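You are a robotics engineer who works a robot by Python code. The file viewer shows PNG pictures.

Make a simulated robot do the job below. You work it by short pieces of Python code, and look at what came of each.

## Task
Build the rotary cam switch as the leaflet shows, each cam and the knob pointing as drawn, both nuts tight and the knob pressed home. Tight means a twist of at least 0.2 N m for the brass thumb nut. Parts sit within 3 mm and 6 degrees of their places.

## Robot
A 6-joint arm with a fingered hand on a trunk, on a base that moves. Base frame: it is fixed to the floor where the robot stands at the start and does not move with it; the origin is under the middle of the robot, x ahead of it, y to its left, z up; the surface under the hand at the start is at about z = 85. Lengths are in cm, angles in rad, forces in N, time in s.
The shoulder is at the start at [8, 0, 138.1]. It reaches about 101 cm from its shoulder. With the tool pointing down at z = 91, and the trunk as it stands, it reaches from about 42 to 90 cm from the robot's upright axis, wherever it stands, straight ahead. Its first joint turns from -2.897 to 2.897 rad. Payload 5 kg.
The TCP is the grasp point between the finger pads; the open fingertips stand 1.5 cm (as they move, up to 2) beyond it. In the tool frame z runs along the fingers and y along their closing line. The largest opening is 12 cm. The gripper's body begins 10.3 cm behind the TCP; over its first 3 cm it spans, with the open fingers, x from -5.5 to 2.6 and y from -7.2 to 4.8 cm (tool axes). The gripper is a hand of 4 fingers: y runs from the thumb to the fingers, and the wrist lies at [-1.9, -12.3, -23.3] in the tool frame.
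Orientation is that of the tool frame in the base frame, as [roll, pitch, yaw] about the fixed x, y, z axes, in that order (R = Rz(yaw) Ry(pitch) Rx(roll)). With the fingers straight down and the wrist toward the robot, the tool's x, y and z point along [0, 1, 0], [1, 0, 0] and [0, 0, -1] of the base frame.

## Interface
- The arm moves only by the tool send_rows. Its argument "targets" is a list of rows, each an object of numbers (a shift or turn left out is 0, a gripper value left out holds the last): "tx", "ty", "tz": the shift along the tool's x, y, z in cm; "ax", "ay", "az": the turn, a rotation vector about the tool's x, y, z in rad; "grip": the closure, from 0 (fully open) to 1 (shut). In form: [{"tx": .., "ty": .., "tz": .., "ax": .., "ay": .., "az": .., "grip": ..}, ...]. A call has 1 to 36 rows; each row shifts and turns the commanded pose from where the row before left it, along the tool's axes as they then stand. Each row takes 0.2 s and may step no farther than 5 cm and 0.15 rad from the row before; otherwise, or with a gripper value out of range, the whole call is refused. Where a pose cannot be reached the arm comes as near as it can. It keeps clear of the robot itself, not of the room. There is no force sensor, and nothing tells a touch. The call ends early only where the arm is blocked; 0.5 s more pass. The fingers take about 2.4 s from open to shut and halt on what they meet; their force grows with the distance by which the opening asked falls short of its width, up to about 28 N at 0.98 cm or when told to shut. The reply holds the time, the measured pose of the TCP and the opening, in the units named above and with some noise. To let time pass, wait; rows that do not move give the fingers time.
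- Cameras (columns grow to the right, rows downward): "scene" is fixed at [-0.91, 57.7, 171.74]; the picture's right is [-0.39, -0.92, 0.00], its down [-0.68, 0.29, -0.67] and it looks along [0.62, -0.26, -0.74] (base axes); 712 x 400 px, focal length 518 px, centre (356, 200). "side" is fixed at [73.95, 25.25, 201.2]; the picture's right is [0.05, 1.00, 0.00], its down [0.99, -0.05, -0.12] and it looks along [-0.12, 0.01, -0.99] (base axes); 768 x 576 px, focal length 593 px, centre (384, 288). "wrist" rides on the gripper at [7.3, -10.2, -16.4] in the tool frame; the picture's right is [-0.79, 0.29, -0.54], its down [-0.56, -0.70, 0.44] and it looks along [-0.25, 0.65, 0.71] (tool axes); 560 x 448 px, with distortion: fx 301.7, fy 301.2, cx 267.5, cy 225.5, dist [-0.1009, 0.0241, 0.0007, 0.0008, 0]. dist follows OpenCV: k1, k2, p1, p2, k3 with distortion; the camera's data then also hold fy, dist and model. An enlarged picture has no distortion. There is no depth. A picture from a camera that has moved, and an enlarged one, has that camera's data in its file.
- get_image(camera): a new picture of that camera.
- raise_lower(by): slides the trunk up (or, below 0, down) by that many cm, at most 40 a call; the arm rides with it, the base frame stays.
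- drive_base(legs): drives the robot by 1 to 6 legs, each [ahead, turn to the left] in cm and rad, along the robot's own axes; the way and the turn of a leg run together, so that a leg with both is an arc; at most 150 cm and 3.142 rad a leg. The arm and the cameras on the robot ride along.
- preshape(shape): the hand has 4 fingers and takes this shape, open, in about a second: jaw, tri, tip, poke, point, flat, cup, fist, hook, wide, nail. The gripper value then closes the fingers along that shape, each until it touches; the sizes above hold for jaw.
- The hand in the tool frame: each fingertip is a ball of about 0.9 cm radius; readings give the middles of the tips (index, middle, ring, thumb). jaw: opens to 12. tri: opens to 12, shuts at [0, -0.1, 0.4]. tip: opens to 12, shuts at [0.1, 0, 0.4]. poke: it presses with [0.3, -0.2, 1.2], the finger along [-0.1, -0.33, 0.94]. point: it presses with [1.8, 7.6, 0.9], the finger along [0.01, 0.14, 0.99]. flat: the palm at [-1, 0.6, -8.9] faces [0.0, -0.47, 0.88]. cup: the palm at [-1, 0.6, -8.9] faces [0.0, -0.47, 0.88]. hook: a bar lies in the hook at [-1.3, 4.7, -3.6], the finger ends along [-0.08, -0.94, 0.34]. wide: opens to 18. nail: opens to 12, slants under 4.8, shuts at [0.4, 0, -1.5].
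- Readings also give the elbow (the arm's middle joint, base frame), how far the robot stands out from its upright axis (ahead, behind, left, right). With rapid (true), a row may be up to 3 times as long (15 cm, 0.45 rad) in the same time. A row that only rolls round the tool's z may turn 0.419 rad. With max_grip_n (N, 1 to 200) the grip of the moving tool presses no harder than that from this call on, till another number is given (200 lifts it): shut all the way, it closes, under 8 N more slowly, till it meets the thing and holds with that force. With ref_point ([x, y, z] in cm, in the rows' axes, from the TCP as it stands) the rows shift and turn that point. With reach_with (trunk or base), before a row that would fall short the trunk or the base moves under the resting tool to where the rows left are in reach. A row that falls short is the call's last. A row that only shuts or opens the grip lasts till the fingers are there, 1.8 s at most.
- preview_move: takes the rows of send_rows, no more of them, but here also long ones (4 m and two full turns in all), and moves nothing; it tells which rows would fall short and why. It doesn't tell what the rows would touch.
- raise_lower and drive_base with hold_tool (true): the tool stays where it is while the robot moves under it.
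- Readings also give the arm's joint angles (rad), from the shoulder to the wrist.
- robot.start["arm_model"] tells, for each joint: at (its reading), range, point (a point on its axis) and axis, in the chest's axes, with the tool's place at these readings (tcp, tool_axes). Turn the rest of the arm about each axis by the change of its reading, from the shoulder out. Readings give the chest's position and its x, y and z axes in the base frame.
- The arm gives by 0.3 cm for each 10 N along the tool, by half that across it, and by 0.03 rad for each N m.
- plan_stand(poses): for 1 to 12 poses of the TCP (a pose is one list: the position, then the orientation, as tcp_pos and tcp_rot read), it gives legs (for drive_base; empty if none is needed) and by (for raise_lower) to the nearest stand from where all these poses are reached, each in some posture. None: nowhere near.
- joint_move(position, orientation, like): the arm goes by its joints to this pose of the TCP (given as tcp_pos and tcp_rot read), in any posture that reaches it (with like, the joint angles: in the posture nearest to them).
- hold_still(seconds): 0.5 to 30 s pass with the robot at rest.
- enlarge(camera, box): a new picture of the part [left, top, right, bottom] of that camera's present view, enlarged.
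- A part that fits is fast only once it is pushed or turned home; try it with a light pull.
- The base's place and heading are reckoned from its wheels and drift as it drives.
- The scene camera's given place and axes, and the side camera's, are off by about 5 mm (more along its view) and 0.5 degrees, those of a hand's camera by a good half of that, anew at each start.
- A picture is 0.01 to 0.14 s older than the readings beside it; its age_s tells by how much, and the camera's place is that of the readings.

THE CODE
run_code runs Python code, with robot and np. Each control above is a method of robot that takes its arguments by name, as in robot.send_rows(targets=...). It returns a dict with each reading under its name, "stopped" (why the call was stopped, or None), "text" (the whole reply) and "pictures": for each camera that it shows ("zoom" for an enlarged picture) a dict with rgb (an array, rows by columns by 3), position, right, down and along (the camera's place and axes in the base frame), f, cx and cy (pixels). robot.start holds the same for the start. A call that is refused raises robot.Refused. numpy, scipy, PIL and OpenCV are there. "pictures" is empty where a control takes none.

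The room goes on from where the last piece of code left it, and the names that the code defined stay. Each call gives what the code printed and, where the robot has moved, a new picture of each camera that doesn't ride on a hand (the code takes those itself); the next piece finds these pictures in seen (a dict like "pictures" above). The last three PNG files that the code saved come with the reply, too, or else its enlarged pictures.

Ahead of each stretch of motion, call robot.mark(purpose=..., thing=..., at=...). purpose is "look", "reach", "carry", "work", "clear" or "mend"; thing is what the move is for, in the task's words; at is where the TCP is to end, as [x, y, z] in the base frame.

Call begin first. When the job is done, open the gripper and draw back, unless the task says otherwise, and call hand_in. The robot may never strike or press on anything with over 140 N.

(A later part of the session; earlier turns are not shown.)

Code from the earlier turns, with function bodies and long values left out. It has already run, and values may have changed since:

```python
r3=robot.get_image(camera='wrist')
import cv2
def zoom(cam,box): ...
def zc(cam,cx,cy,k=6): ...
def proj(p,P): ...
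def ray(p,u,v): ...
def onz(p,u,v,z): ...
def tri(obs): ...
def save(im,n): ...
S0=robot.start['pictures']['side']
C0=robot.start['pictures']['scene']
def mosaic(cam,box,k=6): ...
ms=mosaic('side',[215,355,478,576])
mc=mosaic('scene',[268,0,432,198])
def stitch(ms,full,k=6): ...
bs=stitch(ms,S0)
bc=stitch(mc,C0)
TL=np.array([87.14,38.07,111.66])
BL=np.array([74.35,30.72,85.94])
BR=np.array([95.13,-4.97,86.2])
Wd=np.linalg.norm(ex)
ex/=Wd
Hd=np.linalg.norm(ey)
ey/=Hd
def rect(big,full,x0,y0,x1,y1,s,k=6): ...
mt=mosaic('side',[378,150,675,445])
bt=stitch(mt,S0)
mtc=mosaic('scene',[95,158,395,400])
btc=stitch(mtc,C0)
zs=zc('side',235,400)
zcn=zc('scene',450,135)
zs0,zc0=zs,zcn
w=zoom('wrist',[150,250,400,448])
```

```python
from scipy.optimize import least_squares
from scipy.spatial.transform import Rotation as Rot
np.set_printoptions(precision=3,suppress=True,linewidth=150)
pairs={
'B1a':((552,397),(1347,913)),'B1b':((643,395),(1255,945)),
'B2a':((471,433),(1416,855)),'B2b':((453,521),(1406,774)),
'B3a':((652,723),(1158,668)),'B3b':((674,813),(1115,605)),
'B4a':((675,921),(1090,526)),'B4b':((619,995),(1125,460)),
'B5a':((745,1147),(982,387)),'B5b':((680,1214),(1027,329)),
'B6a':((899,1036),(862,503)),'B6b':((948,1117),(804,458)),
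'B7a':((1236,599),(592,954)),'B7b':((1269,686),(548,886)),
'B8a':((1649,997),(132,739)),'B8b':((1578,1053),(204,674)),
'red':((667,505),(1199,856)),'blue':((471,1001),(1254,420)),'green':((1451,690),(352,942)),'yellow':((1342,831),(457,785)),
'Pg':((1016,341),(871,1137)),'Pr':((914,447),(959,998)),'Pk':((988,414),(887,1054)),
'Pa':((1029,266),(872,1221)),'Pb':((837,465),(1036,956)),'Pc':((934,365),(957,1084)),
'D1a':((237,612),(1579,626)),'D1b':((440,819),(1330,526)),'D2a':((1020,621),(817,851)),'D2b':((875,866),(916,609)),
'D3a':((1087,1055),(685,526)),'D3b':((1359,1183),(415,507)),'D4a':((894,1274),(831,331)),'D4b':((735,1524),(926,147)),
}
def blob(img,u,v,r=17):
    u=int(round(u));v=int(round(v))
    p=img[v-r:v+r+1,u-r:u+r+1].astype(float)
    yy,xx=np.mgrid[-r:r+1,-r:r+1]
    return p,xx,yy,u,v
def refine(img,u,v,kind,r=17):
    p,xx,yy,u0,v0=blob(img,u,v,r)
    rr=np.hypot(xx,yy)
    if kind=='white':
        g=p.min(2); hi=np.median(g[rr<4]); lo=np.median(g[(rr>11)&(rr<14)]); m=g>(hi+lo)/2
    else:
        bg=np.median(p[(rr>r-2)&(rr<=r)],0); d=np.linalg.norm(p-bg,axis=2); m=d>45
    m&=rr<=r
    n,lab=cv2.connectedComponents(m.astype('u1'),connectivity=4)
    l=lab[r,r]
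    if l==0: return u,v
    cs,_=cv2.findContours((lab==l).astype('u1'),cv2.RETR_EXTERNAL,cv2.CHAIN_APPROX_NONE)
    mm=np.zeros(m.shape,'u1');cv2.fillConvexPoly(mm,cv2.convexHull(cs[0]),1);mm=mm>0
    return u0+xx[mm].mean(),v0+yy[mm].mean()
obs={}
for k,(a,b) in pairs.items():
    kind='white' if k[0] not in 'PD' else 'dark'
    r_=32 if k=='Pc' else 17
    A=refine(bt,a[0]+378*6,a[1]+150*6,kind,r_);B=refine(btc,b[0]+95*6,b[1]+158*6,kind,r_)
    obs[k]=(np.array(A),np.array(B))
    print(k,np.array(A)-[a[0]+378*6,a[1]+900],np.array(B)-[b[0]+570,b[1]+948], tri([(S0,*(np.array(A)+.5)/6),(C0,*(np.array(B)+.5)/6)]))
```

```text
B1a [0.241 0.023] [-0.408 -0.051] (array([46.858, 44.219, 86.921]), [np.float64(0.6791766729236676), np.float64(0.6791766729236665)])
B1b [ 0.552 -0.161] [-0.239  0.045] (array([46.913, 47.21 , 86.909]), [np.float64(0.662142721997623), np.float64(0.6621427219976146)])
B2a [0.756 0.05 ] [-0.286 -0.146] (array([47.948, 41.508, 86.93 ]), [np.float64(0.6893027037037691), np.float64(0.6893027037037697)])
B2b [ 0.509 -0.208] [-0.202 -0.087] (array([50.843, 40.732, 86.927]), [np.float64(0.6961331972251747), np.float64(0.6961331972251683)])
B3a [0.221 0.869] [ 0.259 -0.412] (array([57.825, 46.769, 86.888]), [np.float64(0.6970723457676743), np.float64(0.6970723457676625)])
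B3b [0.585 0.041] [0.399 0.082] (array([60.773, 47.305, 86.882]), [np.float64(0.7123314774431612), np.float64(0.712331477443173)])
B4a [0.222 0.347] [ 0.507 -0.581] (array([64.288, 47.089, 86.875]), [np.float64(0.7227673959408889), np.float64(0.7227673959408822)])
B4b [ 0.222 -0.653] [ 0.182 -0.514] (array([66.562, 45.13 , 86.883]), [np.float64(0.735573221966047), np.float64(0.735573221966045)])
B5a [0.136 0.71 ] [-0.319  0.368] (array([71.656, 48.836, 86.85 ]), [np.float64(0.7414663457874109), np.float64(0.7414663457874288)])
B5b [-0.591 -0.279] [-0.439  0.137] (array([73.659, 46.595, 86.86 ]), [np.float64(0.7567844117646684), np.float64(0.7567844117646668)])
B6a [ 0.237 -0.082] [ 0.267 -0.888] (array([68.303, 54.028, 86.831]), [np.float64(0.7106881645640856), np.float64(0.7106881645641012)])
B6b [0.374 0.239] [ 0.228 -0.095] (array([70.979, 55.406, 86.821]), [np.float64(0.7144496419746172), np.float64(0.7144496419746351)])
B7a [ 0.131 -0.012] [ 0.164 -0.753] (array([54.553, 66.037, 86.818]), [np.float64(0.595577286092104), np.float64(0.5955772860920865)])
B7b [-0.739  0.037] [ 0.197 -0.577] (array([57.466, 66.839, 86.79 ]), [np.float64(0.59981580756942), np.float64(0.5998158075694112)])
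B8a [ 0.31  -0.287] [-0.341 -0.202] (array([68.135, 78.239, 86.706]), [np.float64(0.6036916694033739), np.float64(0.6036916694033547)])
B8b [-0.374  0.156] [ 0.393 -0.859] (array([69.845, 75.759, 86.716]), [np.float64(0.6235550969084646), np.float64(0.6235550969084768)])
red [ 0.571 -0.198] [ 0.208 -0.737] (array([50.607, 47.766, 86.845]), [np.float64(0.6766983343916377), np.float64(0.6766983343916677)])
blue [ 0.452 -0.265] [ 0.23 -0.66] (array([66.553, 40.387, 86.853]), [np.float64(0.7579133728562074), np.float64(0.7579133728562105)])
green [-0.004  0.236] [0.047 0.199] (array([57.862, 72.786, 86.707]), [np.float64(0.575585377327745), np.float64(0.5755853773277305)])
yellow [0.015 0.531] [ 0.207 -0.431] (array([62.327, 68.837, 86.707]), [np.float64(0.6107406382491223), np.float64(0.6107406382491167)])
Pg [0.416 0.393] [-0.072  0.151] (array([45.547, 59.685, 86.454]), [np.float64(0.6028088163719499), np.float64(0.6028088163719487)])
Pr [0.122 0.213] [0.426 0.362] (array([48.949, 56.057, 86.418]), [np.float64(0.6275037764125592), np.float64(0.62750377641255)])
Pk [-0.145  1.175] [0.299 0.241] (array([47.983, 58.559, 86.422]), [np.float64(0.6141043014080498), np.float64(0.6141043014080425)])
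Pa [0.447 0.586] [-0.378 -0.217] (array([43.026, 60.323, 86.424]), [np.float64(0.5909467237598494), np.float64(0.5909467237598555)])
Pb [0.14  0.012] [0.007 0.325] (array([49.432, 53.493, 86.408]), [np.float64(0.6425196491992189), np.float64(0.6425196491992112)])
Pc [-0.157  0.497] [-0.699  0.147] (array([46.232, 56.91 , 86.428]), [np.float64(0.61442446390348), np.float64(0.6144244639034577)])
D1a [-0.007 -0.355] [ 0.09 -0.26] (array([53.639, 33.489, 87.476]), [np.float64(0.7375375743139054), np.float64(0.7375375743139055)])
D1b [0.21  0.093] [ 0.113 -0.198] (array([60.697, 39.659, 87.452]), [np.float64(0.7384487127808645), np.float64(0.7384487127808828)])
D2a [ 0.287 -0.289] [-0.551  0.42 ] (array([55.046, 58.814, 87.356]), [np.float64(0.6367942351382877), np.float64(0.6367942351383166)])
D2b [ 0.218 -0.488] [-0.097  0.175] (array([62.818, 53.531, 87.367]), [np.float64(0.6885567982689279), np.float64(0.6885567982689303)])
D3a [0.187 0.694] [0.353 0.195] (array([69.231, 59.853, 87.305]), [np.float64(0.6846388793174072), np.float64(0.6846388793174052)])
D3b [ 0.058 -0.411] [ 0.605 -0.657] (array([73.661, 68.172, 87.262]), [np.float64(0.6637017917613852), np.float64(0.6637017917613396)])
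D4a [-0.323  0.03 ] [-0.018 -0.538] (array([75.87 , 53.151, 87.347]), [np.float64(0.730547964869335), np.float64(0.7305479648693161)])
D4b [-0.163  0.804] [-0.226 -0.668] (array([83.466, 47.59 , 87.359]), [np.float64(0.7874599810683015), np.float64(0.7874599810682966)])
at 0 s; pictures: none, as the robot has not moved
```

```python
def camR(p): 
    R=np.array([p['right'],p['down'],p['along']]).T
    u,s,vt=np.linalg.svd(R);return u@vt
# normalised observations
def nrm(p,u,v): return np.array([(u+.5-p['cx'])/p['f'],(v+.5-p['cy'])/p['f']])
FS=3560.3;FC=mc[0]['f'];print(FC)
O=[]  # (cam, name, xy normalised)
for k,(A,B) in obs.items():
    O.append(('side',k,(A+.5-np.array([384,288])*6)/FS));O.append(('scene',k,(B+.5-np.array([356,200])*6)/FC))
# base points from zooms
bp={'shaft':((305,257),(393,27)),'rodL':((415,128),(369,114)),'bRF':((95,328),(523,143)),'bRB':((376,555),(259,90)),'kRF':((208,329),(448,144)),'kRB':((343,435),(319,120))}
for k,(a,b) in bp.items():
    O.append(('side',k,nrm(zs0,*a)));O.append(('scene',k,nrm(zc0,*b)))
# leaflet features through rectified pictures
RS=rect(bs,S0,-1,-1,43,31,36);RC=rect(bc,C0,-1,-1,43,31,36)
def unrect(full,px,py,s=36):
    P=TL+(-1+px/s)*ex+(-1+py/s)*ey
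    q=(P-full['position']);return np.array([q@full['right'],q@full['down']])/(q@full['along'])
g1=cv2.cvtColor(RS,cv2.COLOR_RGB2GRAY);g2=cv2.cvtColor(RC,cv2.COLOR_RGB2GRAY)
LF={}
for i,(x,y) in enumerate([(120,130),(560,125),(1000,125),(95,215),(385,215),(680,212),(975,208),(95,535),(385,535),(680,532),(975,528),(100,855),(400,852),(1150,835),(1380,835),(1220,990),(1420,988),(800,878),(330,857),(1200,530)]):
    t=g1[y-30:y+31,x-30:x+31];x2=x-int(40+x*0.035);y2=y-int(55+y*0.02)
    x0=max(x2-70,0);y0=max(y2-70,0);s=g2[y0:y2+71,x0:x2+71]
    m=cv2.matchTemplate(s,t,cv2.TM_CCOEFF_NORMED);j=np.unravel_index(m.argmax(),m.shape)
    def sub(a,b,c):return 0.5*(a-c)/(a-2*b+c)
    yy=j[0]+sub(m[j[0]-1,j[1]],m[j],m[j[0]+1,j[1]])+y0+30;xx=j[1]+sub(m[j[0],j[1]-1],m[j],m[j[0],j[1]+1])+x0+30
    if m.max()>.8:
        LF['L%d'%i]=(x,y)
        O.append(('side','L%d'%i,unrect(S0,x,y)+.5/FS));O.append(('scene','L%d'%i,unrect(C0,xx,yy)+.5/FC))
    print(i,round(m.max(),2),end='; ')
names=sorted({o[1] for o in O});idx={n:i for i,n in enumerate(names)}
C_={'side':(camR(S0),S0['position'].copy()),'scene':(camR(C0),C0['position'].copy())}
def tri2(lst):
    A=np.zeros((3,3));b=np.zeros(3)
    for (R,c),xy in lst:
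        d=R@np.r_[xy,1];d/=np.linalg.norm(d);M=np.eye(3)-np.outer(d,d);A+=M;b+=M@c
    return np.linalg.solve(A,b)
X0=np.array([tri2([(C_[o[0]],o[2]) for o in O if o[1]==n]) for n in names])
def unpack(x):
    cams={}
    for i,c in enumerate(['side','scene']):
        cams[c]=(Rot.from_rotvec(x[6*i:6*i+3]).as_matrix()@C_[c][0],C_[c][1]+x[6*i+3:6*i+6])
    return cams,x[12:].reshape(-1,3)
def res(x):
    cams,X=unpack(x);r=[]
    for c,n,xy in O:
        R,p=cams[c];q=R.T@(X[idx[n]]-p);r+=list((q[:2]/q[2]-xy)*3300/(0.4 if n not in bp else 1.))
    for i in range(2): r+=list(x[6*i:6*i+3]/0.007)+list(x[6*i+3:6*i+6]/0.6)
    for g in (['B%d%s'%(i,s) for i in range(1,9) for s in 'ab'],['D%d%s'%(i,s) for i in range(1,5) for s in 'ab'],['red','blue','green','yellow']):
        z=X[[idx[n] for n in g],2];r+=list((z-z.mean())/0.015)
    return np.array(r)
sol=least_squares(res,np.r_[np.zeros(12),X0.ravel()],loss='soft_l1')
cams,X=unpack(sol.x);print('\n',sol.x[:12],np.sqrt(np.mean(sol.fun**2)))
PT={n:X[idx[n]] for n in names}
for n in names: print(n,PT[n])
for p in ['B1','B2','B3','B4','B5','B6','B7','B8','D1','D2','D3','D4','P']: print(p,np.linalg.norm(PT[p+'a']-PT[p+'b']))
```

```text
3105.3
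0 0.95; 1 0.95; 2 0.95; 3 0.97; 4 0.93; 5 0.92; 6 0.91; 7 0.96; 8 0.94; 9 0.93; 10 0.92; 11 0.94; 12 0.9; 13 0.93; 14 0.91; 15 0.86; 16 0.87; 17 0.92; 18 0.81; 19 0.89; 
 [ 0.001  0.004  0.001  0.275  0.291 -0.472 -0.001  0.009 -0.008 -0.275 -0.291  0.472] 0.2585923367708115
B1a [46.334 44.021 86.355]
B1b [46.401 47.023 86.355]
B2a [47.415 41.293 86.355]
B2b [50.315 40.505 86.355]
B3a [57.34  46.543 86.356]
B3b [60.295 47.072 86.357]
B4a [63.812 46.842 86.356]
B4b [66.081 44.871 86.356]
B5a [71.184 48.567 86.356]
B5b [73.181 46.315 86.355]
B6a [67.849 53.781 86.357]
B6b [70.526 55.15  86.358]
B7a [54.131 65.875 86.358]
B7b [57.046 66.661 86.354]
B8a [67.738 78.009 86.356]
B8b [69.44  75.52  86.357]
D1a [53.093 33.225 86.879]
D1b [60.196 39.401 86.884]
D2a [54.604 58.633 86.879]
D2b [62.365 53.304 86.881]
D3a [68.791 59.607 86.877]
D3b [73.235 67.91  86.881]
D4a [75.41  52.872 86.883]
D4b [82.978 47.277 86.88 ]
L0 [ 86.939  35.709 109.953]
L1 [ 93.133  25.314 109.917]
L10 [ 94.146  12.618 100.227]
L11 [78.096 31.12  92.686]
L12 [82.297 24.026 92.668]
L13 [92.954  6.289 92.831]
L14 [96.167  0.792 92.772]
L15 [92.093  3.53  89.108]
L16 [94.911 -1.239 89.1  ]
L17 [87.557 14.335 91.927]
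L18 [81.265 25.653 92.567]
L19 [ 97.275   7.232 100.087]
L2 [ 99.285  14.843 109.794]
L3 [ 85.588  35.707 107.932]
L4 [ 89.62   28.838 107.865]
L5 [ 93.777  21.852 107.813]
L6 [ 97.951  14.856 107.817]
L7 [ 81.808  33.474 100.318]
L8 [ 85.837  26.599 100.235]
L9 [ 89.981  19.613 100.221]
Pa [42.552 60.206 85.898]
Pb [48.951 53.321 85.879]
Pc [45.756 56.763 85.902]
Pg [45.081 59.553 85.936]
Pk [47.518 58.411 85.909]
Pr [48.477 55.895 85.899]
bRB [88.102 -3.382 85.98 ]
bRF [ 80.675 -12.17   85.879]
blue [66.057 40.115 86.297]
green [57.461 72.616 86.296]
kRB [84.275 -4.075 87.01 ]
kRF [80.803 -8.281 86.999]
red [50.11  47.57  86.297]
rodL [74.821  0.488 96.003]
shaft [78.352 -2.564 96.672]
yellow [61.913 68.636 86.295]
B1 3.0025016674026186
B2 3.00553965440714
B3 3.001915954664056
B4 3.0056271520354354
B5 3.0095343861005857
B6 3.0073148860065597
B7 3.018949196233494
B8 3.016013494043138
D1 9.412434292419633
D2 9.414567293465677
D3 9.416436520551962
D4 9.411766176449092
P 9.399072307344502
at 0 s; pictures: none, as the robot has not moved
```

```python
CAM={'side':cams['side'],'scene':cams['scene']}
def pj(cam,p,P):
    # cam=(R,c) refined ; p = picture dict (f,cx,cy) ; returns array index coords
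    R,c=cam;q=(np.atleast_2d(P)-c)@R
    return np.c_[p['cx']+p['f']*q[:,0]/q[:,2]-.5,p['cy']+p['f']*q[:,1]/q[:,2]-.5]
def bz(cam,p,u,v,z):
    R,c=cam;d=R@np.r_[nrm(p,u,v),1];return c+d*(z-c[2])/d[2]
BT={'rgb':bt,'f':FS,'cx':384*6,'cy':288*6};BTC={'rgb':btc,'f':FC,'cx':356*6,'cy':200*6}
def ortho(cam,p,ctr,ang,hw,hh,s,grid=True):
    # picture right = direction ang, up = ang+90deg
    e1=np.array([np.cos(ang),np.sin(ang),0]);e2=np.array([-np.sin(ang),np.cos(ang),0])
    xs=np.arange(-hw*s,hw*s+1)/s;ys=-np.arange(-hh*s,hh*s+1)/s
    Xg,Yg=np.meshgrid(xs,ys);P=np.array(ctr)+Xg[...,None]*e1+Yg[...,None]*e2
    uv=pj(cam,p,P.reshape(-1,3)).reshape(Xg.shape+(2,)).astype('f4')
    im=cv2.remap(p['rgb'],uv[...,0],uv[...,1],cv2.INTER_CUBIC)
    if grid:
        for x in np.arange(-int(hw),int(hw)+.1,grid*1.0):
            for y in np.arange(-int(hh),int(hh)+.1,grid*1.0):
                cv2.circle(im,(int(round((x+hw)*s)),int(round((hh-y)*s))),1,(0,255,255),-1)
    return im
def mid(p): 
    a,b=PT[p+'a'],PT[p+'b'];return (a+b)/2,np.arctan2(b[1]-a[1],b[0]-a[0])
c,a=mid('D1')
im1=ortho(CAM['side'],BT,c,a,6.5,3.5,100);im2=ortho(CAM['side'],BT,c-[0,0,1.0],a,6.5,3.5,100)
save(np.vstack([im1,im2]),'a.png')
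ims=[]
c,a=mid('B2');ims.append(ortho(CAM['side'],BT,c,a,2.5,2.5,100))
for n in ['blue','red']: ims.append(ortho(CAM['side'],BT,PT[n],0,2.5,2.5,100))
ims2=[ortho(CAM['side'],BT,bz(CAM['side'],BT,u+378*6,v+900,z),0,2.5,2.5,100) for u,v,z in [(1458,964,86.3),(1528,852,86.3),(480,1168,88.5)]]
save(np.vstack([np.hstack(ims),np.hstack(ims2)]),'b.png')
save(ortho(CAM['side'],S0,[60,20,85.1],-np.pi/2,80,60,8,grid=10),'c.png')
for u,v in [(570,117),(0,403),(706,350),(380,209)]: print(bz(CAM['side'],S0,u,v,85.1))
```

```text
[26.428 66.023 85.1  ]
[ 78.401 -48.074  85.1  ]
[74.8   88.261 85.1  ]
[43.8   26.424 85.1  ]
at 0 s; pictures: a.png, b.png, c.png
```

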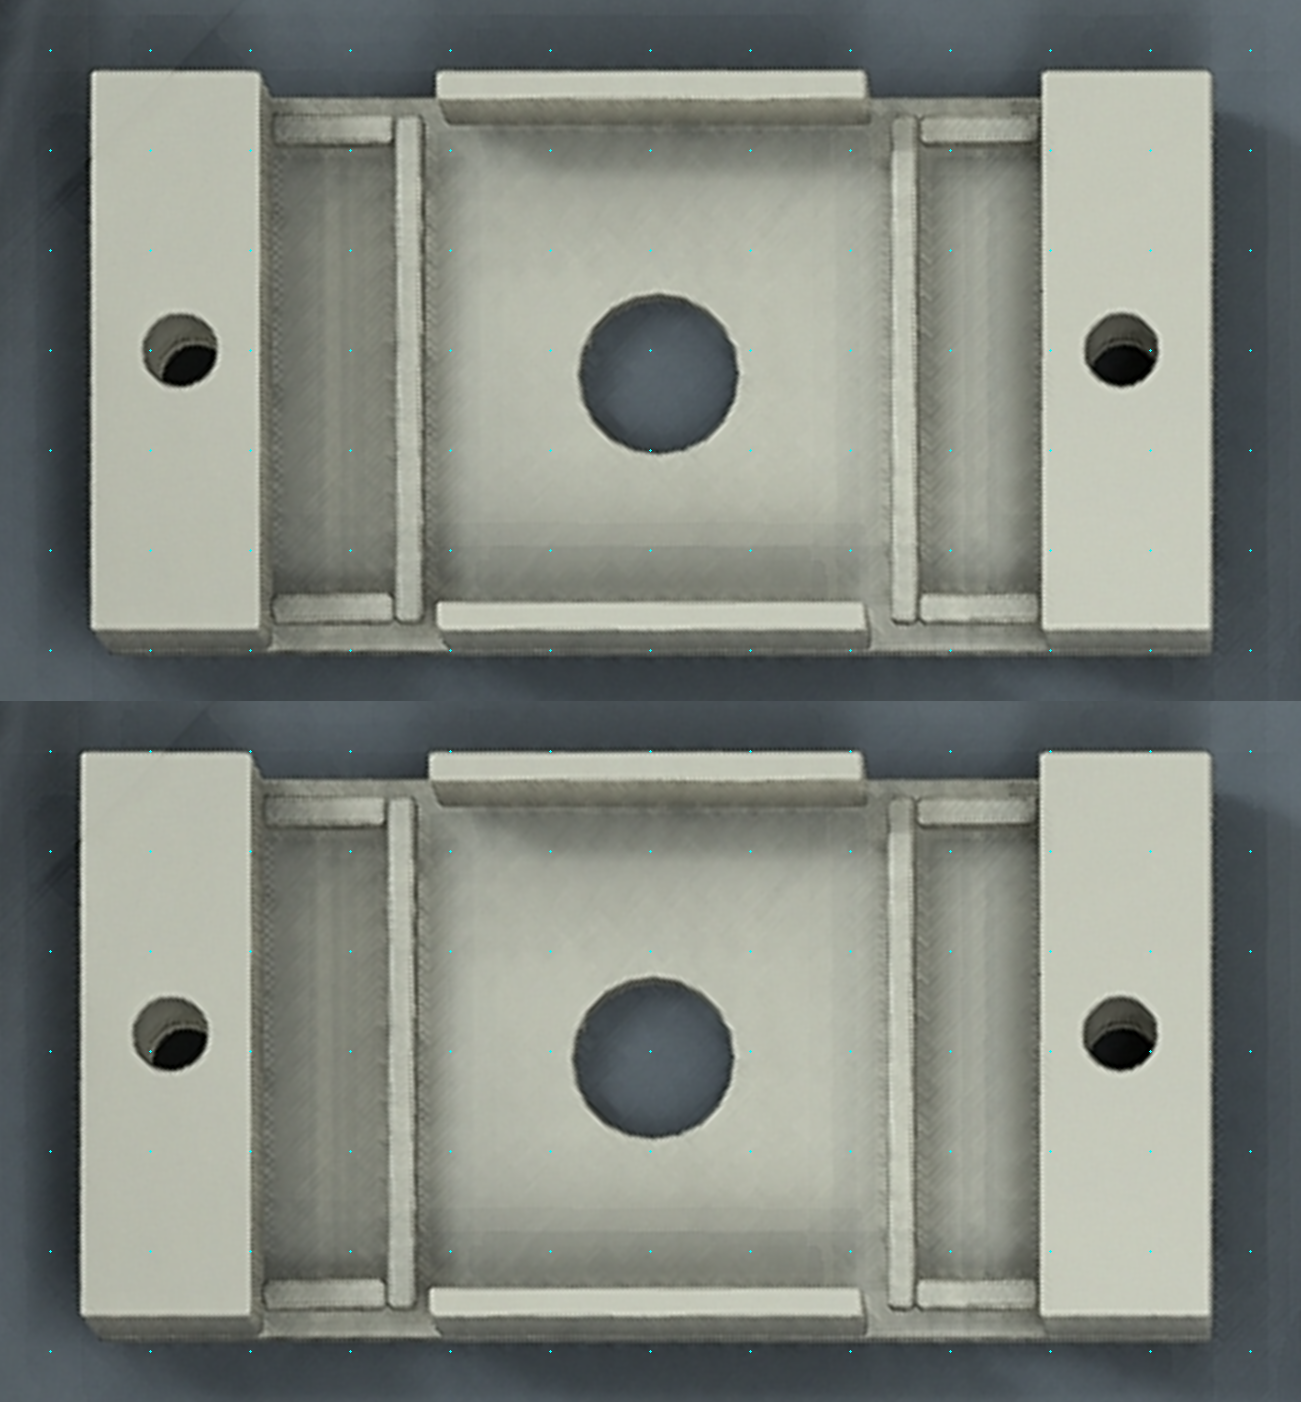

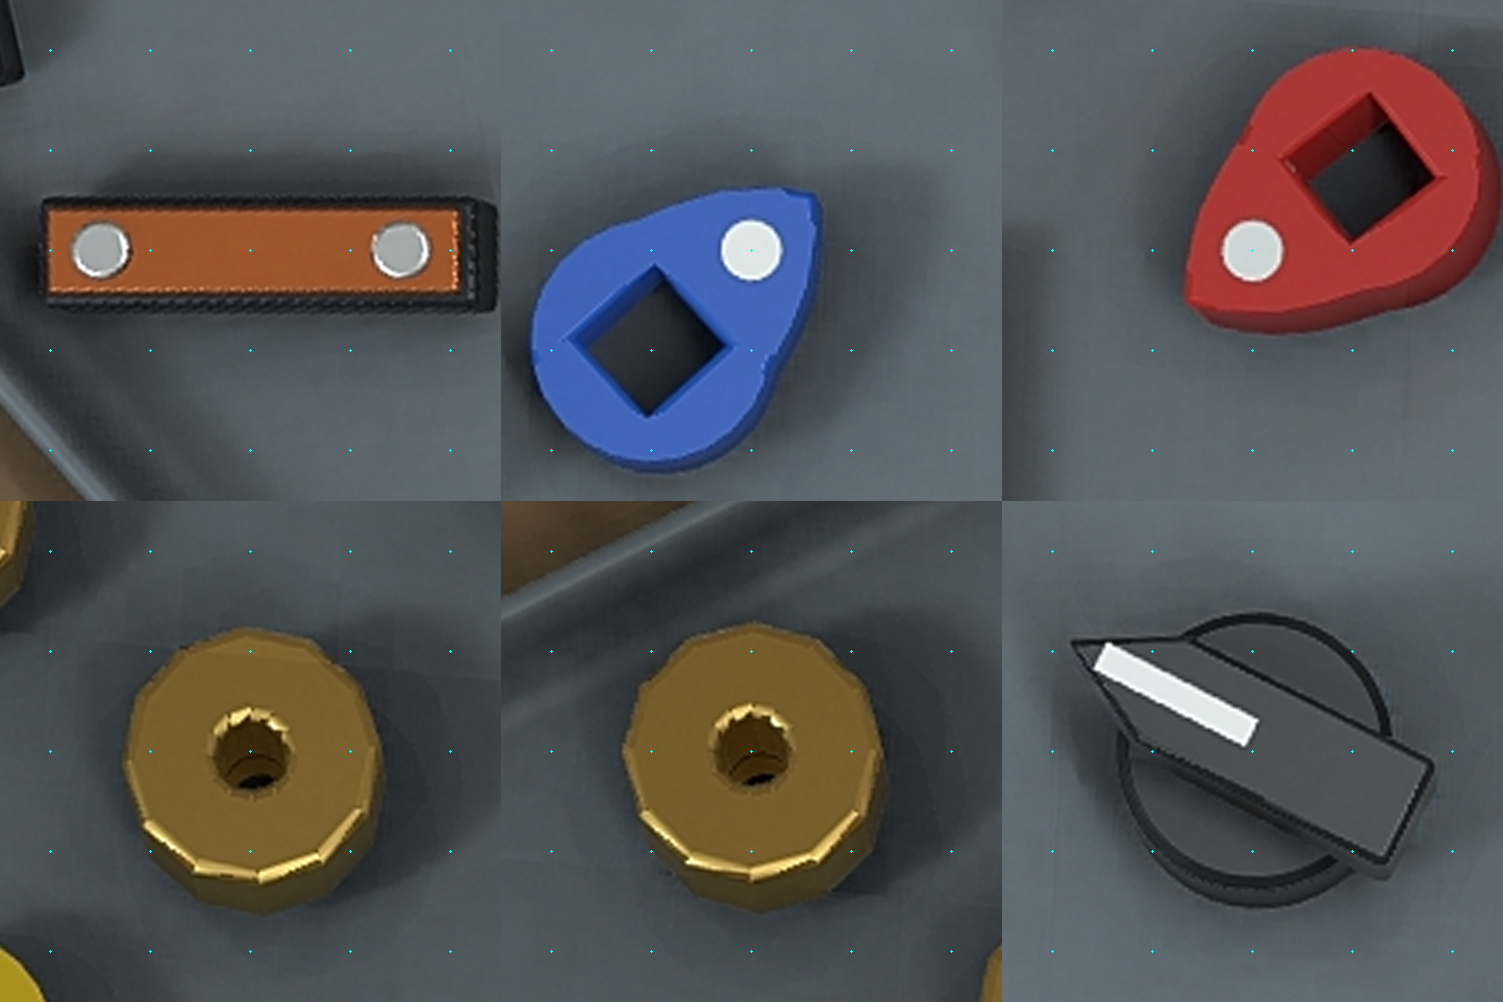

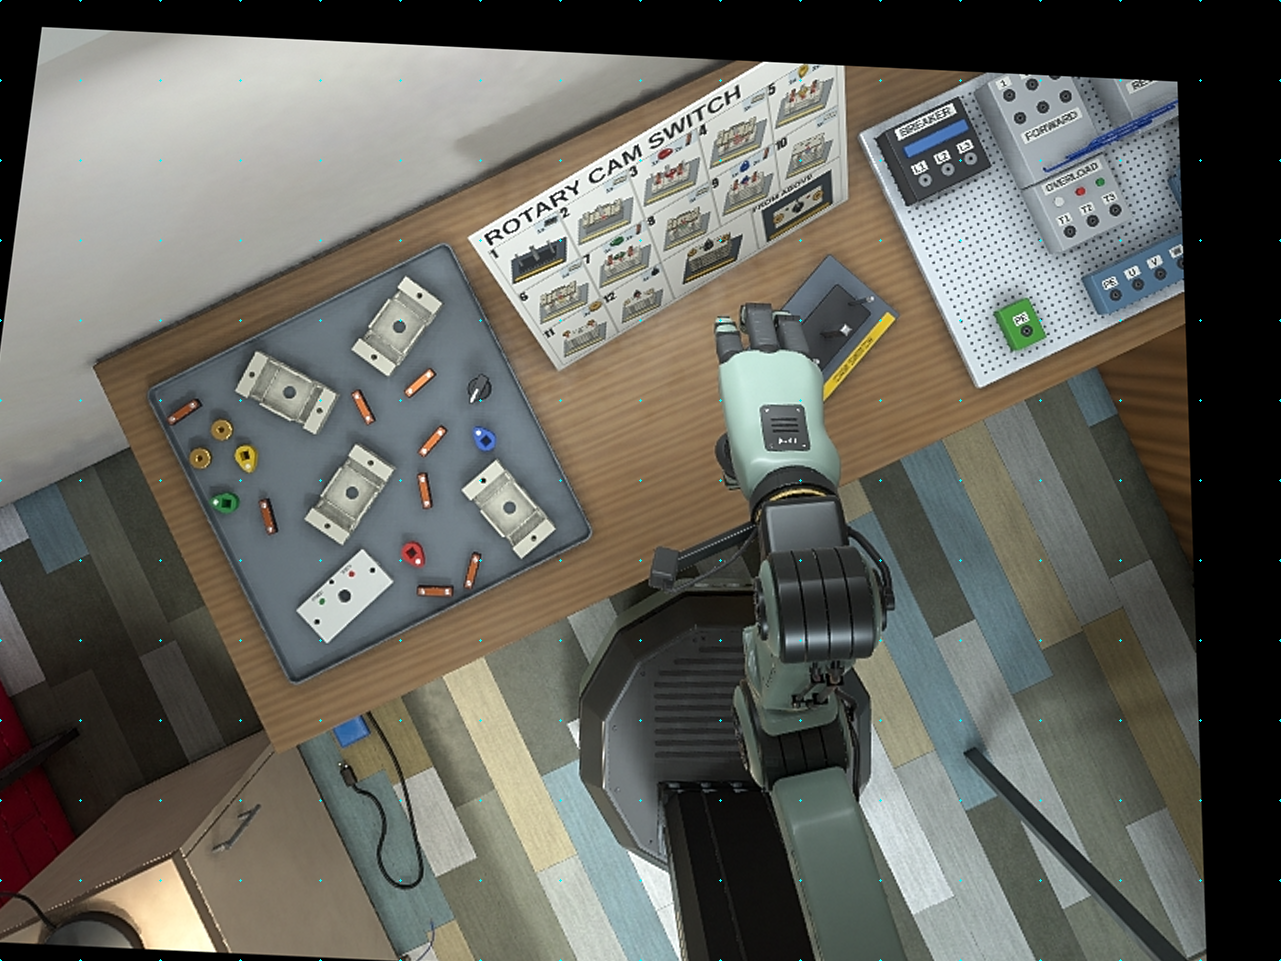

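```python
AM=robot.start['arm_model']
q0=np.array(AM['at']);JR=np.array(AM['range']);JP=np.array(AM['point']);JA=np.array(AM['axis'])
JA=np.array([a/np.linalg.norm(a) if np.linalg.norm(a)>0 else a for a in JA])
TA=np.array(AM['tool_axes']).T;u_,s_,v_=np.linalg.svd(TA);TA=u_@v_;TP=np.array(AM['tcp'])
def rv(a):
    t=np.linalg.norm(a)
    if t<1e-12:return np.eye(3)
    k=a/t;K=np.array([[0,-k[2],k[1]],[k[2],0,-k[0]],[-k[1],k[0],0]]);return np.eye(3)+np.sin(t)*K+(1-np.cos(t))*K@K
def fk(q,full=False):
    R=np.eye(3);p=np.zeros(3);pts=[];axs=[]
    for i in range(7):
        pts.append(R@JP[i]+p);axs.append(R@JA[i])
        Ri=rv(JA[i]*(q[i]-q0[i]));pi=JP[i]-Ri@JP[i]
        p=R@pi+p;R=R@Ri
    if full:return R@TP+p,R@TA,np.array(pts),np.array(axs)
    return R@TP+p,R@TA
ACT=[0,1,3,4,5,6]
def ik(p,R,q,it=40):
    q=q.copy()
    for _ in range(it):
        P,Rr,pts,axs=fk(q,True)
        e=np.r_[p-P,Rot.from_matrix(R@Rr.T).as_rotvec()*30]
        if np.linalg.norm(e)<1e-3:return q,True
        J=np.array([np.r_[np.cross(axs[i],P-pts[i]),axs[i]*30] for i in ACT]).T
        d=J.T@np.linalg.solve(J@J.T+1.0*np.eye(6),e);m=np.abs(d).max()
        if m>.4:d*=.4/m
        q[ACT]+=d
    return q,np.linalg.norm(e)<.05
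def Rdown(psi): 
    c,s=np.cos(psi),np.sin(psi);return np.array([[-s,c,0],[c,s,0],[0,0,-1.]])
d2r=np.pi/180
# closed-form feasibility
Wt=TA.T@(JP[5]-TP);A7=TA.T@JA[6];print('wrist in tool',Wt,'axis7',A7)
SH=JP[1];L1=np.linalg.norm(JP[3]-JP[1]);L2=np.linalg.norm(JP[5]-JP[3]);print(L1,L2)
e_=JP[3]-JP[1];f_=JP[5]-JP[3]
el0=np.arctan2(-e_[2],np.hypot(*e_[:2]));fl0=np.arctan2(-f_[2],np.hypot(*f_[:2]));a5=np.arctan2(-JA[4][2],np.hypot(*JA[4][:2]));print(el0,fl0,a5)
def cf(P,psi,stand,R=None):
    x,y,h,zc_=stand
    R=Rdown(psi) if R is None else R
    W=np.array(P)+R@Wt;S=np.array([x+7.98*np.cos(h),y+7.98*np.sin(h),zc_])
    d=W-S;r=np.hypot(d[0],d[1]);D=np.hypot(r,d[2]);b=np.arctan2(d[1],d[0])
    if D>L1+L2-.01:return dict(ok=-(D-L1-L2)/20-.01,D=D)
    dep=np.arctan2(-d[2],r);al=np.arccos((L1**2+D**2-L2**2)/(2*L1*D));be=np.arccos((L2**2+D**2-L1**2)/(2*L2*D))
    el=dep+al;fl=dep-be
    q2=q0[1]+el-el0;q4=q0[3]+(el-fl)-(el0-fl0);fa=fl+a5-fl0
    ax5=np.array([np.cos(fa)*np.cos(b),np.cos(fa)*np.sin(b),-np.sin(fa)])
    q6=np.arccos(ax5@(R@A7))
    E=S+L1*np.array([np.cos(el)*np.cos(b),np.cos(el)*np.sin(b),-np.sin(el)])
    return dict(ok=min(2.007-q6,q4-.30,2.565-q4,2.16-q2),q2=q2,q4=q4,q6=q6,E=E,D=D)
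print(cf([70.39,12.61,117.23],0,(0,0,0,138.1)))
nv=np.array([.910,.415]);tv=np.array([-.415,.910])
def ctr(p): return (PT[p+'a']+PT[p+'b'])/2
picks={'D1':(ctr('D1'),[-49,131]),'D2':(ctr('D2'),[55.5]),'D3':(ctr('D3'),[-28,152]),'D4':(ctr('D4'),[53.5]),
'B1':(ctr('B1'),[88.7,-91]),'B2':(ctr('B2'),[-15]),'B3':(ctr('B3'),[10]),'B4':(ctr('B4'),[-41]),'B5':(ctr('B5'),[-48,132]),'B6':(ctr('B6'),[27]),'B7':(ctr('B7'),[15]),'B8':(ctr('B8'),[-55.6,124.4]),
'red':(PT['red'],[-52]),'blue':(PT['blue'],[-17]),'green':(PT['green'],[-2]),'yel':(PT['yellow'],[70,-45]),'nut':([66.4,72,86],[50]),'nut2':([63,74.6,86],[50]),'plate':(ctr('P'),[43]),'knob':([71.5,40,88],[64,-116]),
'pl49':([78.35,-2.56,88],[49]),'pl49h':([78.35,-2.56,99],[49]),'plR':([80.85,-4.7,88],[49]),'pl107':([78.35,-2.56,90],[107]),'pl107h':([78.35,-2.56,98],[107]),'pl-10':([78.35,-2.56,92],[-10]),'knobpl':([78.35,-2.56,97],[-41,139])}
for n_,t_ in [(12,0),(12,6),(12,12),(12,20)]:
    xy=n_*nv+t_*tv;print('stand',n_,t_,xy)
    for k,(P,ps) in picks.items():
        s=''
        for psi in ps:
            zs_=[z for z in range(100,157,2) if cf(P,psi*d2r,(*xy,.428,z))['ok']>.03]
            s+=' %d:%s'%(psi,(zs_[0],zs_[-1]) if zs_ else None)
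        print('  ',k,s,end=';')
    print()
```

```text
wrist in tool [ -1.939 -12.297 -23.299] axis7 [0.    0.602 0.799]
40.90552774381477 34.205382617360094
0.6815380236285132 -0.9671341113520238 -1.0804646330911143
{'ok': np.float64(-0.004813210423827208), 'q2': np.float64(0.7927910414415263), 'q4': np.float64(1.8548857519343644), 'q6': np.float64(2.0118132104238273), 'E': array([ 39.089,   6.624, 112.378]), 'D': np.float64(51.293985933992325)}
stand 12 0 [10.92  4.98]
   D1  -49:(140, 156) 131:(142, 156);   D2  55:(112, 156);   D3  -28:(100, 128) 152:None;   D4  53:(100, 150);   B1  88:(124, 156) -91:(154, 156);   B2  -15:(132, 156);   B3  10:(120, 156);   B4  -41:(130, 156);   B5  -48:(124, 146) 132:(120, 132);   B6  27:(104, 156);   B7  15:(106, 154);   B8  -55:None 124:None;   red  -52:(146, 156);   blue  -17:(122, 156);   green  -2:(100, 140);   yel  70:(100, 148) -45:None;   nut  50:(100, 140);   nut2  50:(100, 140);   plate  43:(116, 156);   knob  64:(114, 156) -116:None;   pl49  49:(120, 156);   pl49h  49:(130, 156);   plR  49:(116, 154);   pl107  107:(138, 142);   pl107h  107:(146, 150);   pl-10  -10:(118, 156);   knobpl  -41:(126, 156) 139:None;
stand 12 6 [ 8.43 10.44]
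   D1  -49:(138, 156) 131:(146, 156);   D2  55:(114, 156);   D3  -28:(102, 138) 152:None;   D4  53:(100, 150);   B1  88:(126, 156) -91:(156, 156);   B2  -15:(130, 156);   B3  10:(120, 156);   B4  -41:(128, 156);   B5  -48:(124, 150) 132:(124, 132);   B6  27:(106, 156);   B7  15:(110, 156);   B8  -55:None 124:None;   red  -52:(144, 156);   blue  -17:(120, 156);   green  -2:(104, 146);   yel  70:(100, 152) -45:(118, 130);   nut  50:(100, 146);   nut2  50:(100, 146);   plate  43:(118, 156);   knob  64:(114, 156) -116:None;   pl49  49:(116, 152);   pl49h  49:(128, 156);   plR  49:(112, 148);   pl107  107:(128, 128);   pl107h  107:(136, 136);   pl-10  -10:(114, 156);   knobpl  -41:(120, 156) 139:None;
stand 12 12 [ 5.94 15.9 ]
   D1  -49:(136, 156) 131:(148, 156);   D2  55:(116, 156);   D3  -28:(106, 142) 152:None;   D4  53:(100, 150);   B1  88:(128, 156) -91:(156, 156);   B2  -15:(128, 156);   B3  10:(120, 156);   B4  -41:(126, 156);   B5  -48:(122, 152) 132:(124, 130);   B6  27:(106, 156);   B7  15:(112, 156);   B8  -55:None 124:None;   red  -52:(142, 156);   blue  -17:(120, 156);   green  -2:(108, 152);   yel  70:(100, 154) -45:(122, 138);   nut  50:(100, 150);   nut2  50:(100, 150);   plate  43:(120, 156);   knob  64:(116, 156) -116:(138, 138);   pl49  49:(110, 144);   pl49h  49:(120, 156);   plR  49:(100, 136);   pl107  107:None;   pl107h  107:None;   pl-10  -10:(108, 156);   knobpl  -41:(114, 156) 139:None;
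stand 12 20 [ 2.62 23.18]
   D1  -49:(130, 156) 131:(148, 156);   D2  55:(116, 156);   D3  -28:(106, 148) 152:None;   D4  53:(100, 146);   B1  88:(132, 156) -91:(154, 156);   B2  -15:(126, 156);   B3  10:(118, 156);   B4  -41:(124, 156);   B5  -48:(118, 154) 132:(124, 126);   B6  27:(108, 156);   B7  15:(114, 156);   B8  -55:None 124:None;   red  -52:(140, 156);   blue  -17:(118, 156);   green  -2:(112, 156);   yel  70:(104, 156) -45:(124, 146);   nut  50:(100, 152);   nut2  50:(100, 154);   plate  43:(120, 156);   knob  64:(116, 156) -116:(136, 138);   pl49  49:(100, 126);   pl49h  49:(108, 136);   plR  49:None;   pl107  107:None;   pl107h  107:None;   pl-10  -10:(100, 154);   knobpl  -41:(100, 156) 139:None;
at 0 s; pictures: none, as the robot has not moved
```

```python
z1=zoom('scene',[300,90,712,400]);im=z1['rgb'].copy()
for z in [85,70,55,40,25,10,0]:
    P=np.array([[*(51.4*nv+t*tv),z] for t in np.linspace(-110,60,60)])
    for u,v in pj(CAM['scene'],z1,P): cv2.circle(im,(int(u),int(v)),1,(255,0,0) if z in(85,0) else (0,255,255),-1)
save(cv2.resize(im,None,fx=2,fy=2,interpolation=cv2.INTER_CUBIC),'a.png')
save(zc('scene',430,45,4)['rgb'],'b.png')
# yaw ranges at the nuts
for n_,t_,h in [(12,6,24.5),(12,0,24.5),(12,-10,10),(12,-20,10)]:
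    xy=n_*nv+t_*tv
    for P in ([74.8,.5,95],[81.9,-5.6,95]):
        s=''
        for z in (130,138,146,152,156):
            ok=[p for p in range(-200,161,5) if cf(P,p*d2r,(*xy,h*d2r,z))['ok']>.02]
            s+=' z%d:%s'%(z,(ok[0],ok[-1],len(ok)*5) if ok else None)
        print(n_,t_,s)
```

```text
12 6  z130:(-75, 55, 135) z138:(-95, 80, 180) z146:(-150, 110, 240) z152:(-135, 90, 230) z156:(-125, 80, 210)
12 6  z130:(-105, 80, 190) z138:(-125, 75, 205) z146:(-110, 60, 175) z152:(-100, 50, 155) z156:(-90, 40, 135)
12 0  z130:(-60, 50, 115) z138:(-80, 75, 160) z146:(-105, 105, 215) z152:(-155, 120, 280) z156:(-140, 105, 250)
12 0  z130:(-85, 75, 165) z138:(-110, 95, 210) z146:(-125, 80, 210) z152:(-110, 70, 185) z156:(-100, 60, 165)
12 -10  z130:(-35, 45, 85) z138:(-60, 75, 140) z146:(-80, 95, 180) z152:(-100, 120, 225) z156:(-200, 160, 330)
12 -10  z130:(-60, 60, 125) z138:(-80, 85, 170) z146:(-105, 130, 240) z152:(-135, 110, 250) z156:(-120, 100, 225)
12 -20  z130:(-15, 50, 70) z138:(-45, 80, 130) z146:(-65, 100, 170) z152:(-80, 120, 205) z156:(-95, 145, 245)
12 -20  z130:(-40, 60, 105) z138:(-65, 85, 155) z146:(-85, 105, 195) z152:(-160, 155, 275) z156:(-135, 130, 270)
at 0 s; pictures: a.png, b.png
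```

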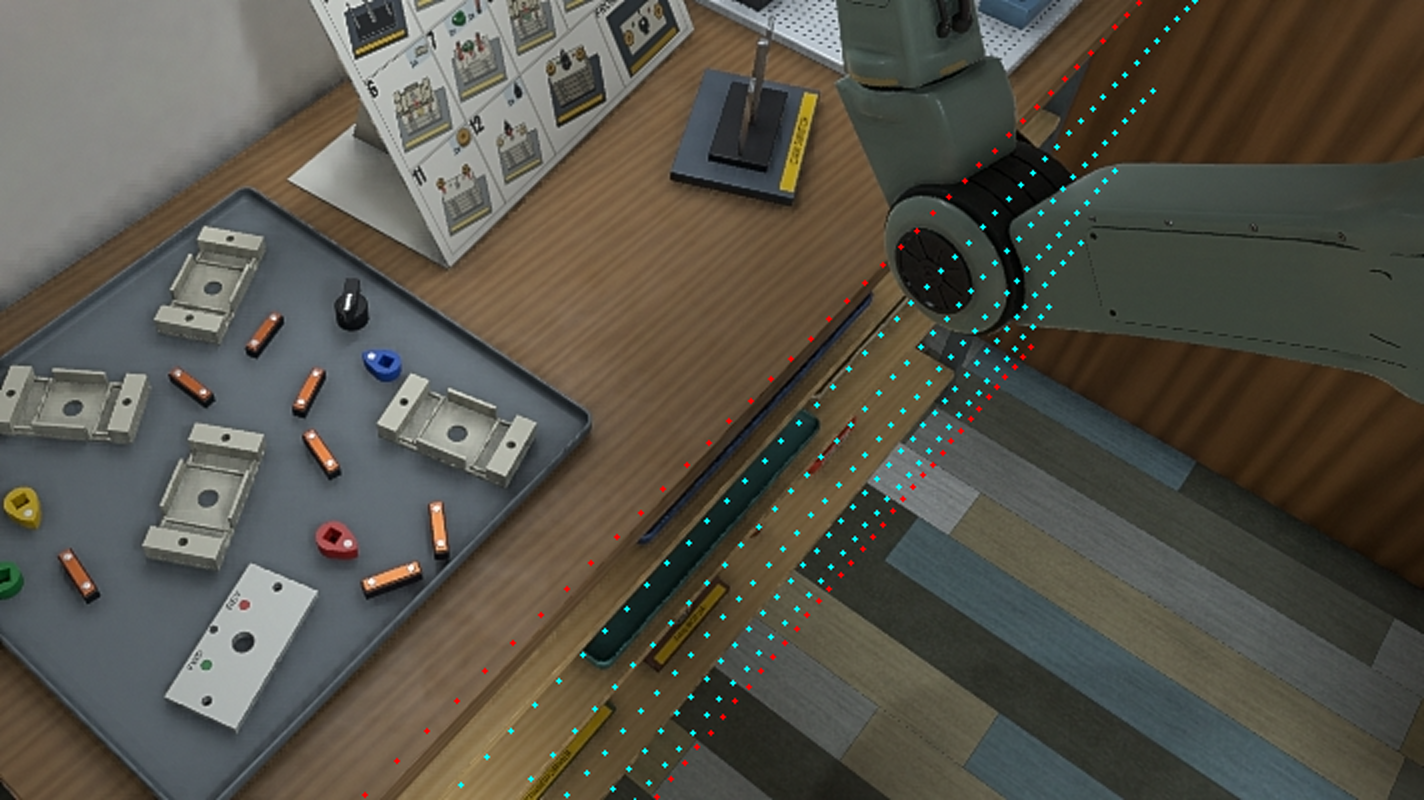

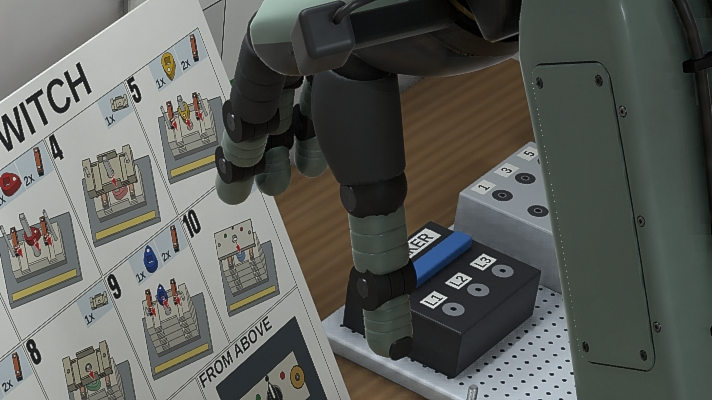

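```python
rs=[robot.get_image(camera='wrist') for _ in range(6)]
print(rs[0].keys())
for r in rs:
    w=r['pictures']['wrist'];print(r.get('tcp_pos'),r.get('tcp_rot'),w['position'],w['along'],w['right'])
W0=[zc('wrist',x,y,3) for x,y in [(140,120),(140,230),(250,160),(240,270),(200,370),(400,380),(20,200)]]
for w in W0: print(w['f'],w['cx'],w['cy'],w['rgb'].shape)
save(np.vstack([np.hstack([w['rgb'] for w in W0[:2]]),np.hstack([w['rgb'] for w in W0[2:4]])]),'a.png')
print(robot.plan_stand(poses=[[68.6,76.8,86.3,np.pi,0,(-55.6+90)*d2r]])['text'])
```

```text
dict_keys(['stopped', 'text', 'taken', 'pictures'])
None None [ 60.2   20.13 133.73] [ 0.655 -0.252 -0.712] [ 0.287 -0.789  0.543]
None None [ 60.2   20.13 133.73] [ 0.655 -0.252 -0.712] [ 0.287 -0.789  0.543]
None None [ 60.2   20.13 133.73] [ 0.655 -0.252 -0.712] [ 0.287 -0.789  0.543]
None None [ 60.2   20.13 133.73] [ 0.655 -0.252 -0.712] [ 0.287 -0.789  0.543]
None None [ 60.2   20.13 133.73] [ 0.655 -0.252 -0.712] [ 0.287 -0.789  0.543]
None None [ 60.2   20.13 133.73] [ 0.655 -0.252 -0.712] [ 0.287 -0.789  0.543]
809.6 649.1 528.3 (445, 560, 3)
842.8 655.7 209.7 (445, 560, 3)
866.2 333.3 418.5 (445, 560, 3)
872.5 363.3 89.1 (445, 560, 3)
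806.9 476.3 -188.2 (445, 560, 3)
787.9 -94.8 -192.8 (445, 560, 3)
803.5 777.1 298.0 (445, 560, 3)
legs: [[0.0, -1.571], [-52.5, 0.0], [0.0, 1.571]]
by: -10.0
at 0 s; pictures: scene, side, a.png
```

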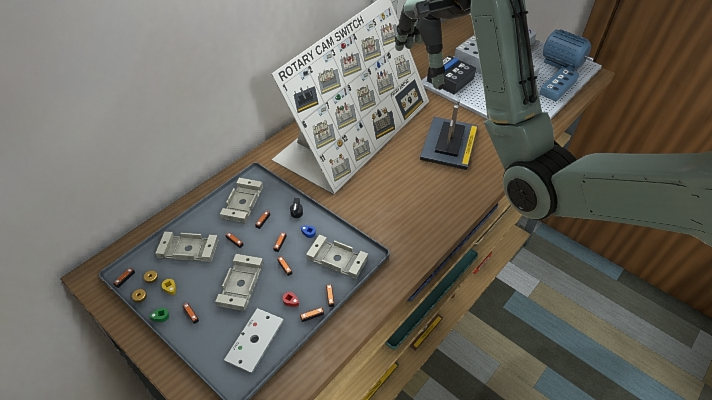

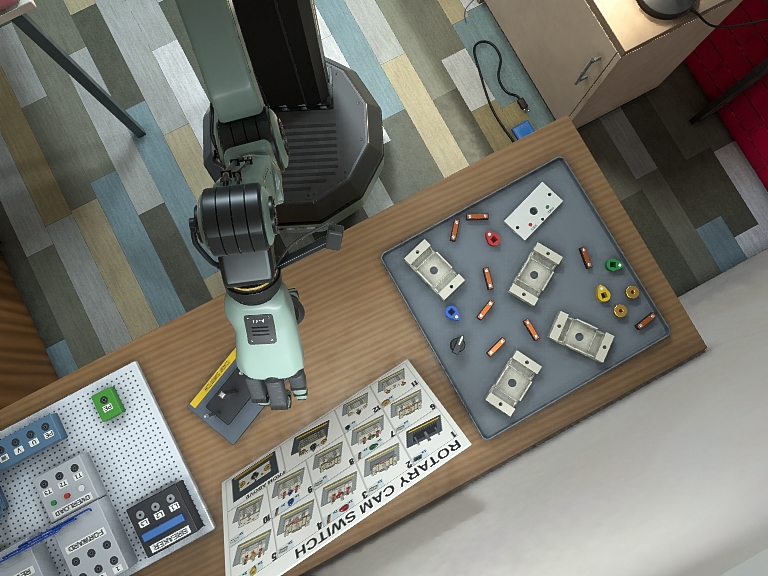

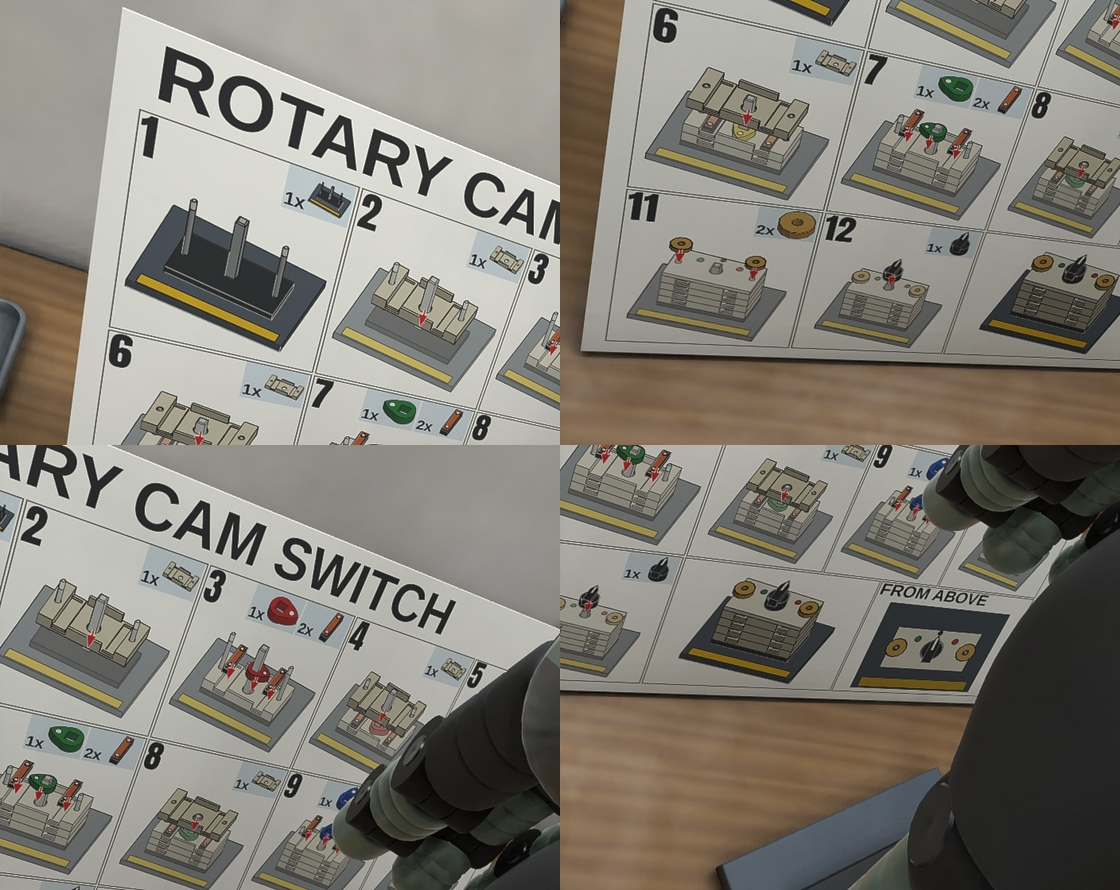

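```python
LP=np.array([PT[n] for n in LF]);Lc=LP.mean(0);_,sv,vt=np.linalg.svd(LP-Lc);Ln=vt[2]*np.sign(vt[2][2]);print('plane res',(LP-Lc)@Ln,Ln)
Lx=np.cross([0,0,1.],Ln);Lx/=np.linalg.norm(Lx);Lx*=np.sign(Lx@ex);Ly=np.cross(Lx,Ln);Ly*=np.sign(Ly@ey)
BS={'rgb':bs,'f':FS,'cx':384*6,'cy':288*6};BC={'rgb':bc,'f':FC,'cx':356*6,'cy':200*6}
def plane_img(cam,p,org,e1,e2,w,h,s):
    Xg,Yg=np.meshgrid(np.arange(int(w*s))/s,np.arange(int(h*s))/s);P=org+Xg[...,None]*e1+Yg[...,None]*e2
    P=P.reshape(-1,3);uv=pj(cam,p,P);uv[((P-cam[1])@cam[0][:,2])<2]=-1e4;uv=uv.reshape(Xg.shape+(2,)).astype('f4')
    return cv2.remap(p['rgb'],uv[...,0],uv[...,1],cv2.INTER_LINEAR)
Lo=Lc-19*Lx-15.5*Ly;TS=24
texS=plane_img(CAM['side'],BS,Lo,Lx,Ly,44,32,TS)
def gray(im): return cv2.cvtColor(im,cv2.COLOR_RGB2GRAY).astype('f4')
TEX=cv2.GaussianBlur(gray(texS),(0,0),1.2)
msk=np.zeros(TEX.shape,'u1');msk[50:-50,45:-45]=255;msk[cv2.dilate((TEX<3).astype('u1'),np.ones((60,60),'u1'))>0]=0
LFE=cv2.goodFeaturesToTrack(TEX,220,0.02,36,mask=msk,blockSize=15).reshape(-1,2).astype(int)
def subpk(m):
    j=np.unravel_index(m.argmax(),m.shape)
    if j[0] in(0,m.shape[0]-1) or j[1] in (0,m.shape[1]-1):return None
    f=lambda a,b,c:0.5*(a-c)/(a-2*b+c)
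    return j[1]+f(m[j[0],j[1]-1],m[j],m[j[0],j[1]+1]),j[0]+f(m[j[0]-1,j[1]],m[j],m[j[0]+1,j[1]]),m[j]
def match_leaf(cam,p,sr=30,th=.85):
    raw=plane_img(cam,p,Lo,Lx,Ly,44,32,TS);g=cv2.GaussianBlur(gray(raw),(0,0),1.0);out=[];h=20
    for x,y in LFE:
        x0=max(x-h-sr,0);y0=max(y-h-sr,0);s=g[y0:y+h+sr+1,x0:x+h+sr+1]
        if g[y-h:y+h+1,x-h:x+h+1].min()<1:continue
        k=subpk(cv2.matchTemplate(s,TEX[y-h:y+h+1,x-h:x+h+1],cv2.TM_CCOEFF_NORMED))
        if k is None or k[2]<th:continue
        Pt=Lo+Lx*x/TS+Ly*y/TS;Po=Lo+Lx*(k[0]+x0+h)/TS+Ly*(k[1]+y0+h)/TS
        q=(Po-cam[1])@cam[0];out.append((Pt,q[:2]/q[2]))
    return out
def pnp(cam,M,prior=(1.0,.02),sig=.0006):
    P=np.array([m[0] for m in M]);xy=np.array([m[1] for m in M])
    def f(x):
        q=(P-cam[1]-x[3:])@(rv(x[:3])@cam[0]);return np.r_[((q[:,:2]/q[:,2:]-xy)/sig).ravel(),x[:3]/prior[1],x[3:]/prior[0]]
    s=least_squares(f,np.zeros(6),loss='cauchy');x=s.x
    return (rv(x[:3])@cam[0],cam[1]+x[3:]),np.median(np.abs(s.fun[:-6]))*sig
def pcam(p): return (camR(p),p['position'].copy())
c=pcam(W0[0])
for sr in (40,8):
    M=sum([match_leaf(c,w,sr) for w in W0[:4]],[]);c,e=pnp(c,M);print(len(M),e*850,c[1]-W0[0]['position'],Rot.from_matrix(c[0]@camR(W0[0]).T).as_rotvec())
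M=match_leaf(CAM['scene'],BC,10);c2,e=pnp(CAM['scene'],M,sig=.0002);print(len(M),e*3100,c2[1]-CAM['scene'][1])
im=texS.copy()
for x,y in LFE:cv2.circle(im,(int(x),int(y)),3,(255,0,0),-1)
save(im[::2,::2],'a.png')
CAL=[dict(tag='start',rep=pcam(W0[0]),M=sum([match_leaf(c,w,8) for w in W0[:4]],[]),cam=c)]
```

```text
plane res [ 0.014 -0.01  -0.013  0.009  0.016 -0.009 -0.015  0.001  0.006  0.009  0.01  -0.014 -0.007 -0.002  0.012 -0.002  0.009 -0.    -0.01  -0.004] [-0.744 -0.443  0.5  ]
236 0.09487782848464389 [ 0.642  0.053 -0.544] [-0.001  0.     0.007]
237 0.07517810918074852 [ 0.639  0.047 -0.542] [-0.001 -0.     0.007]
183 0.13909132046557304 [ 0.014  0.028 -0.101]
at 0 s; pictures: a.png
```

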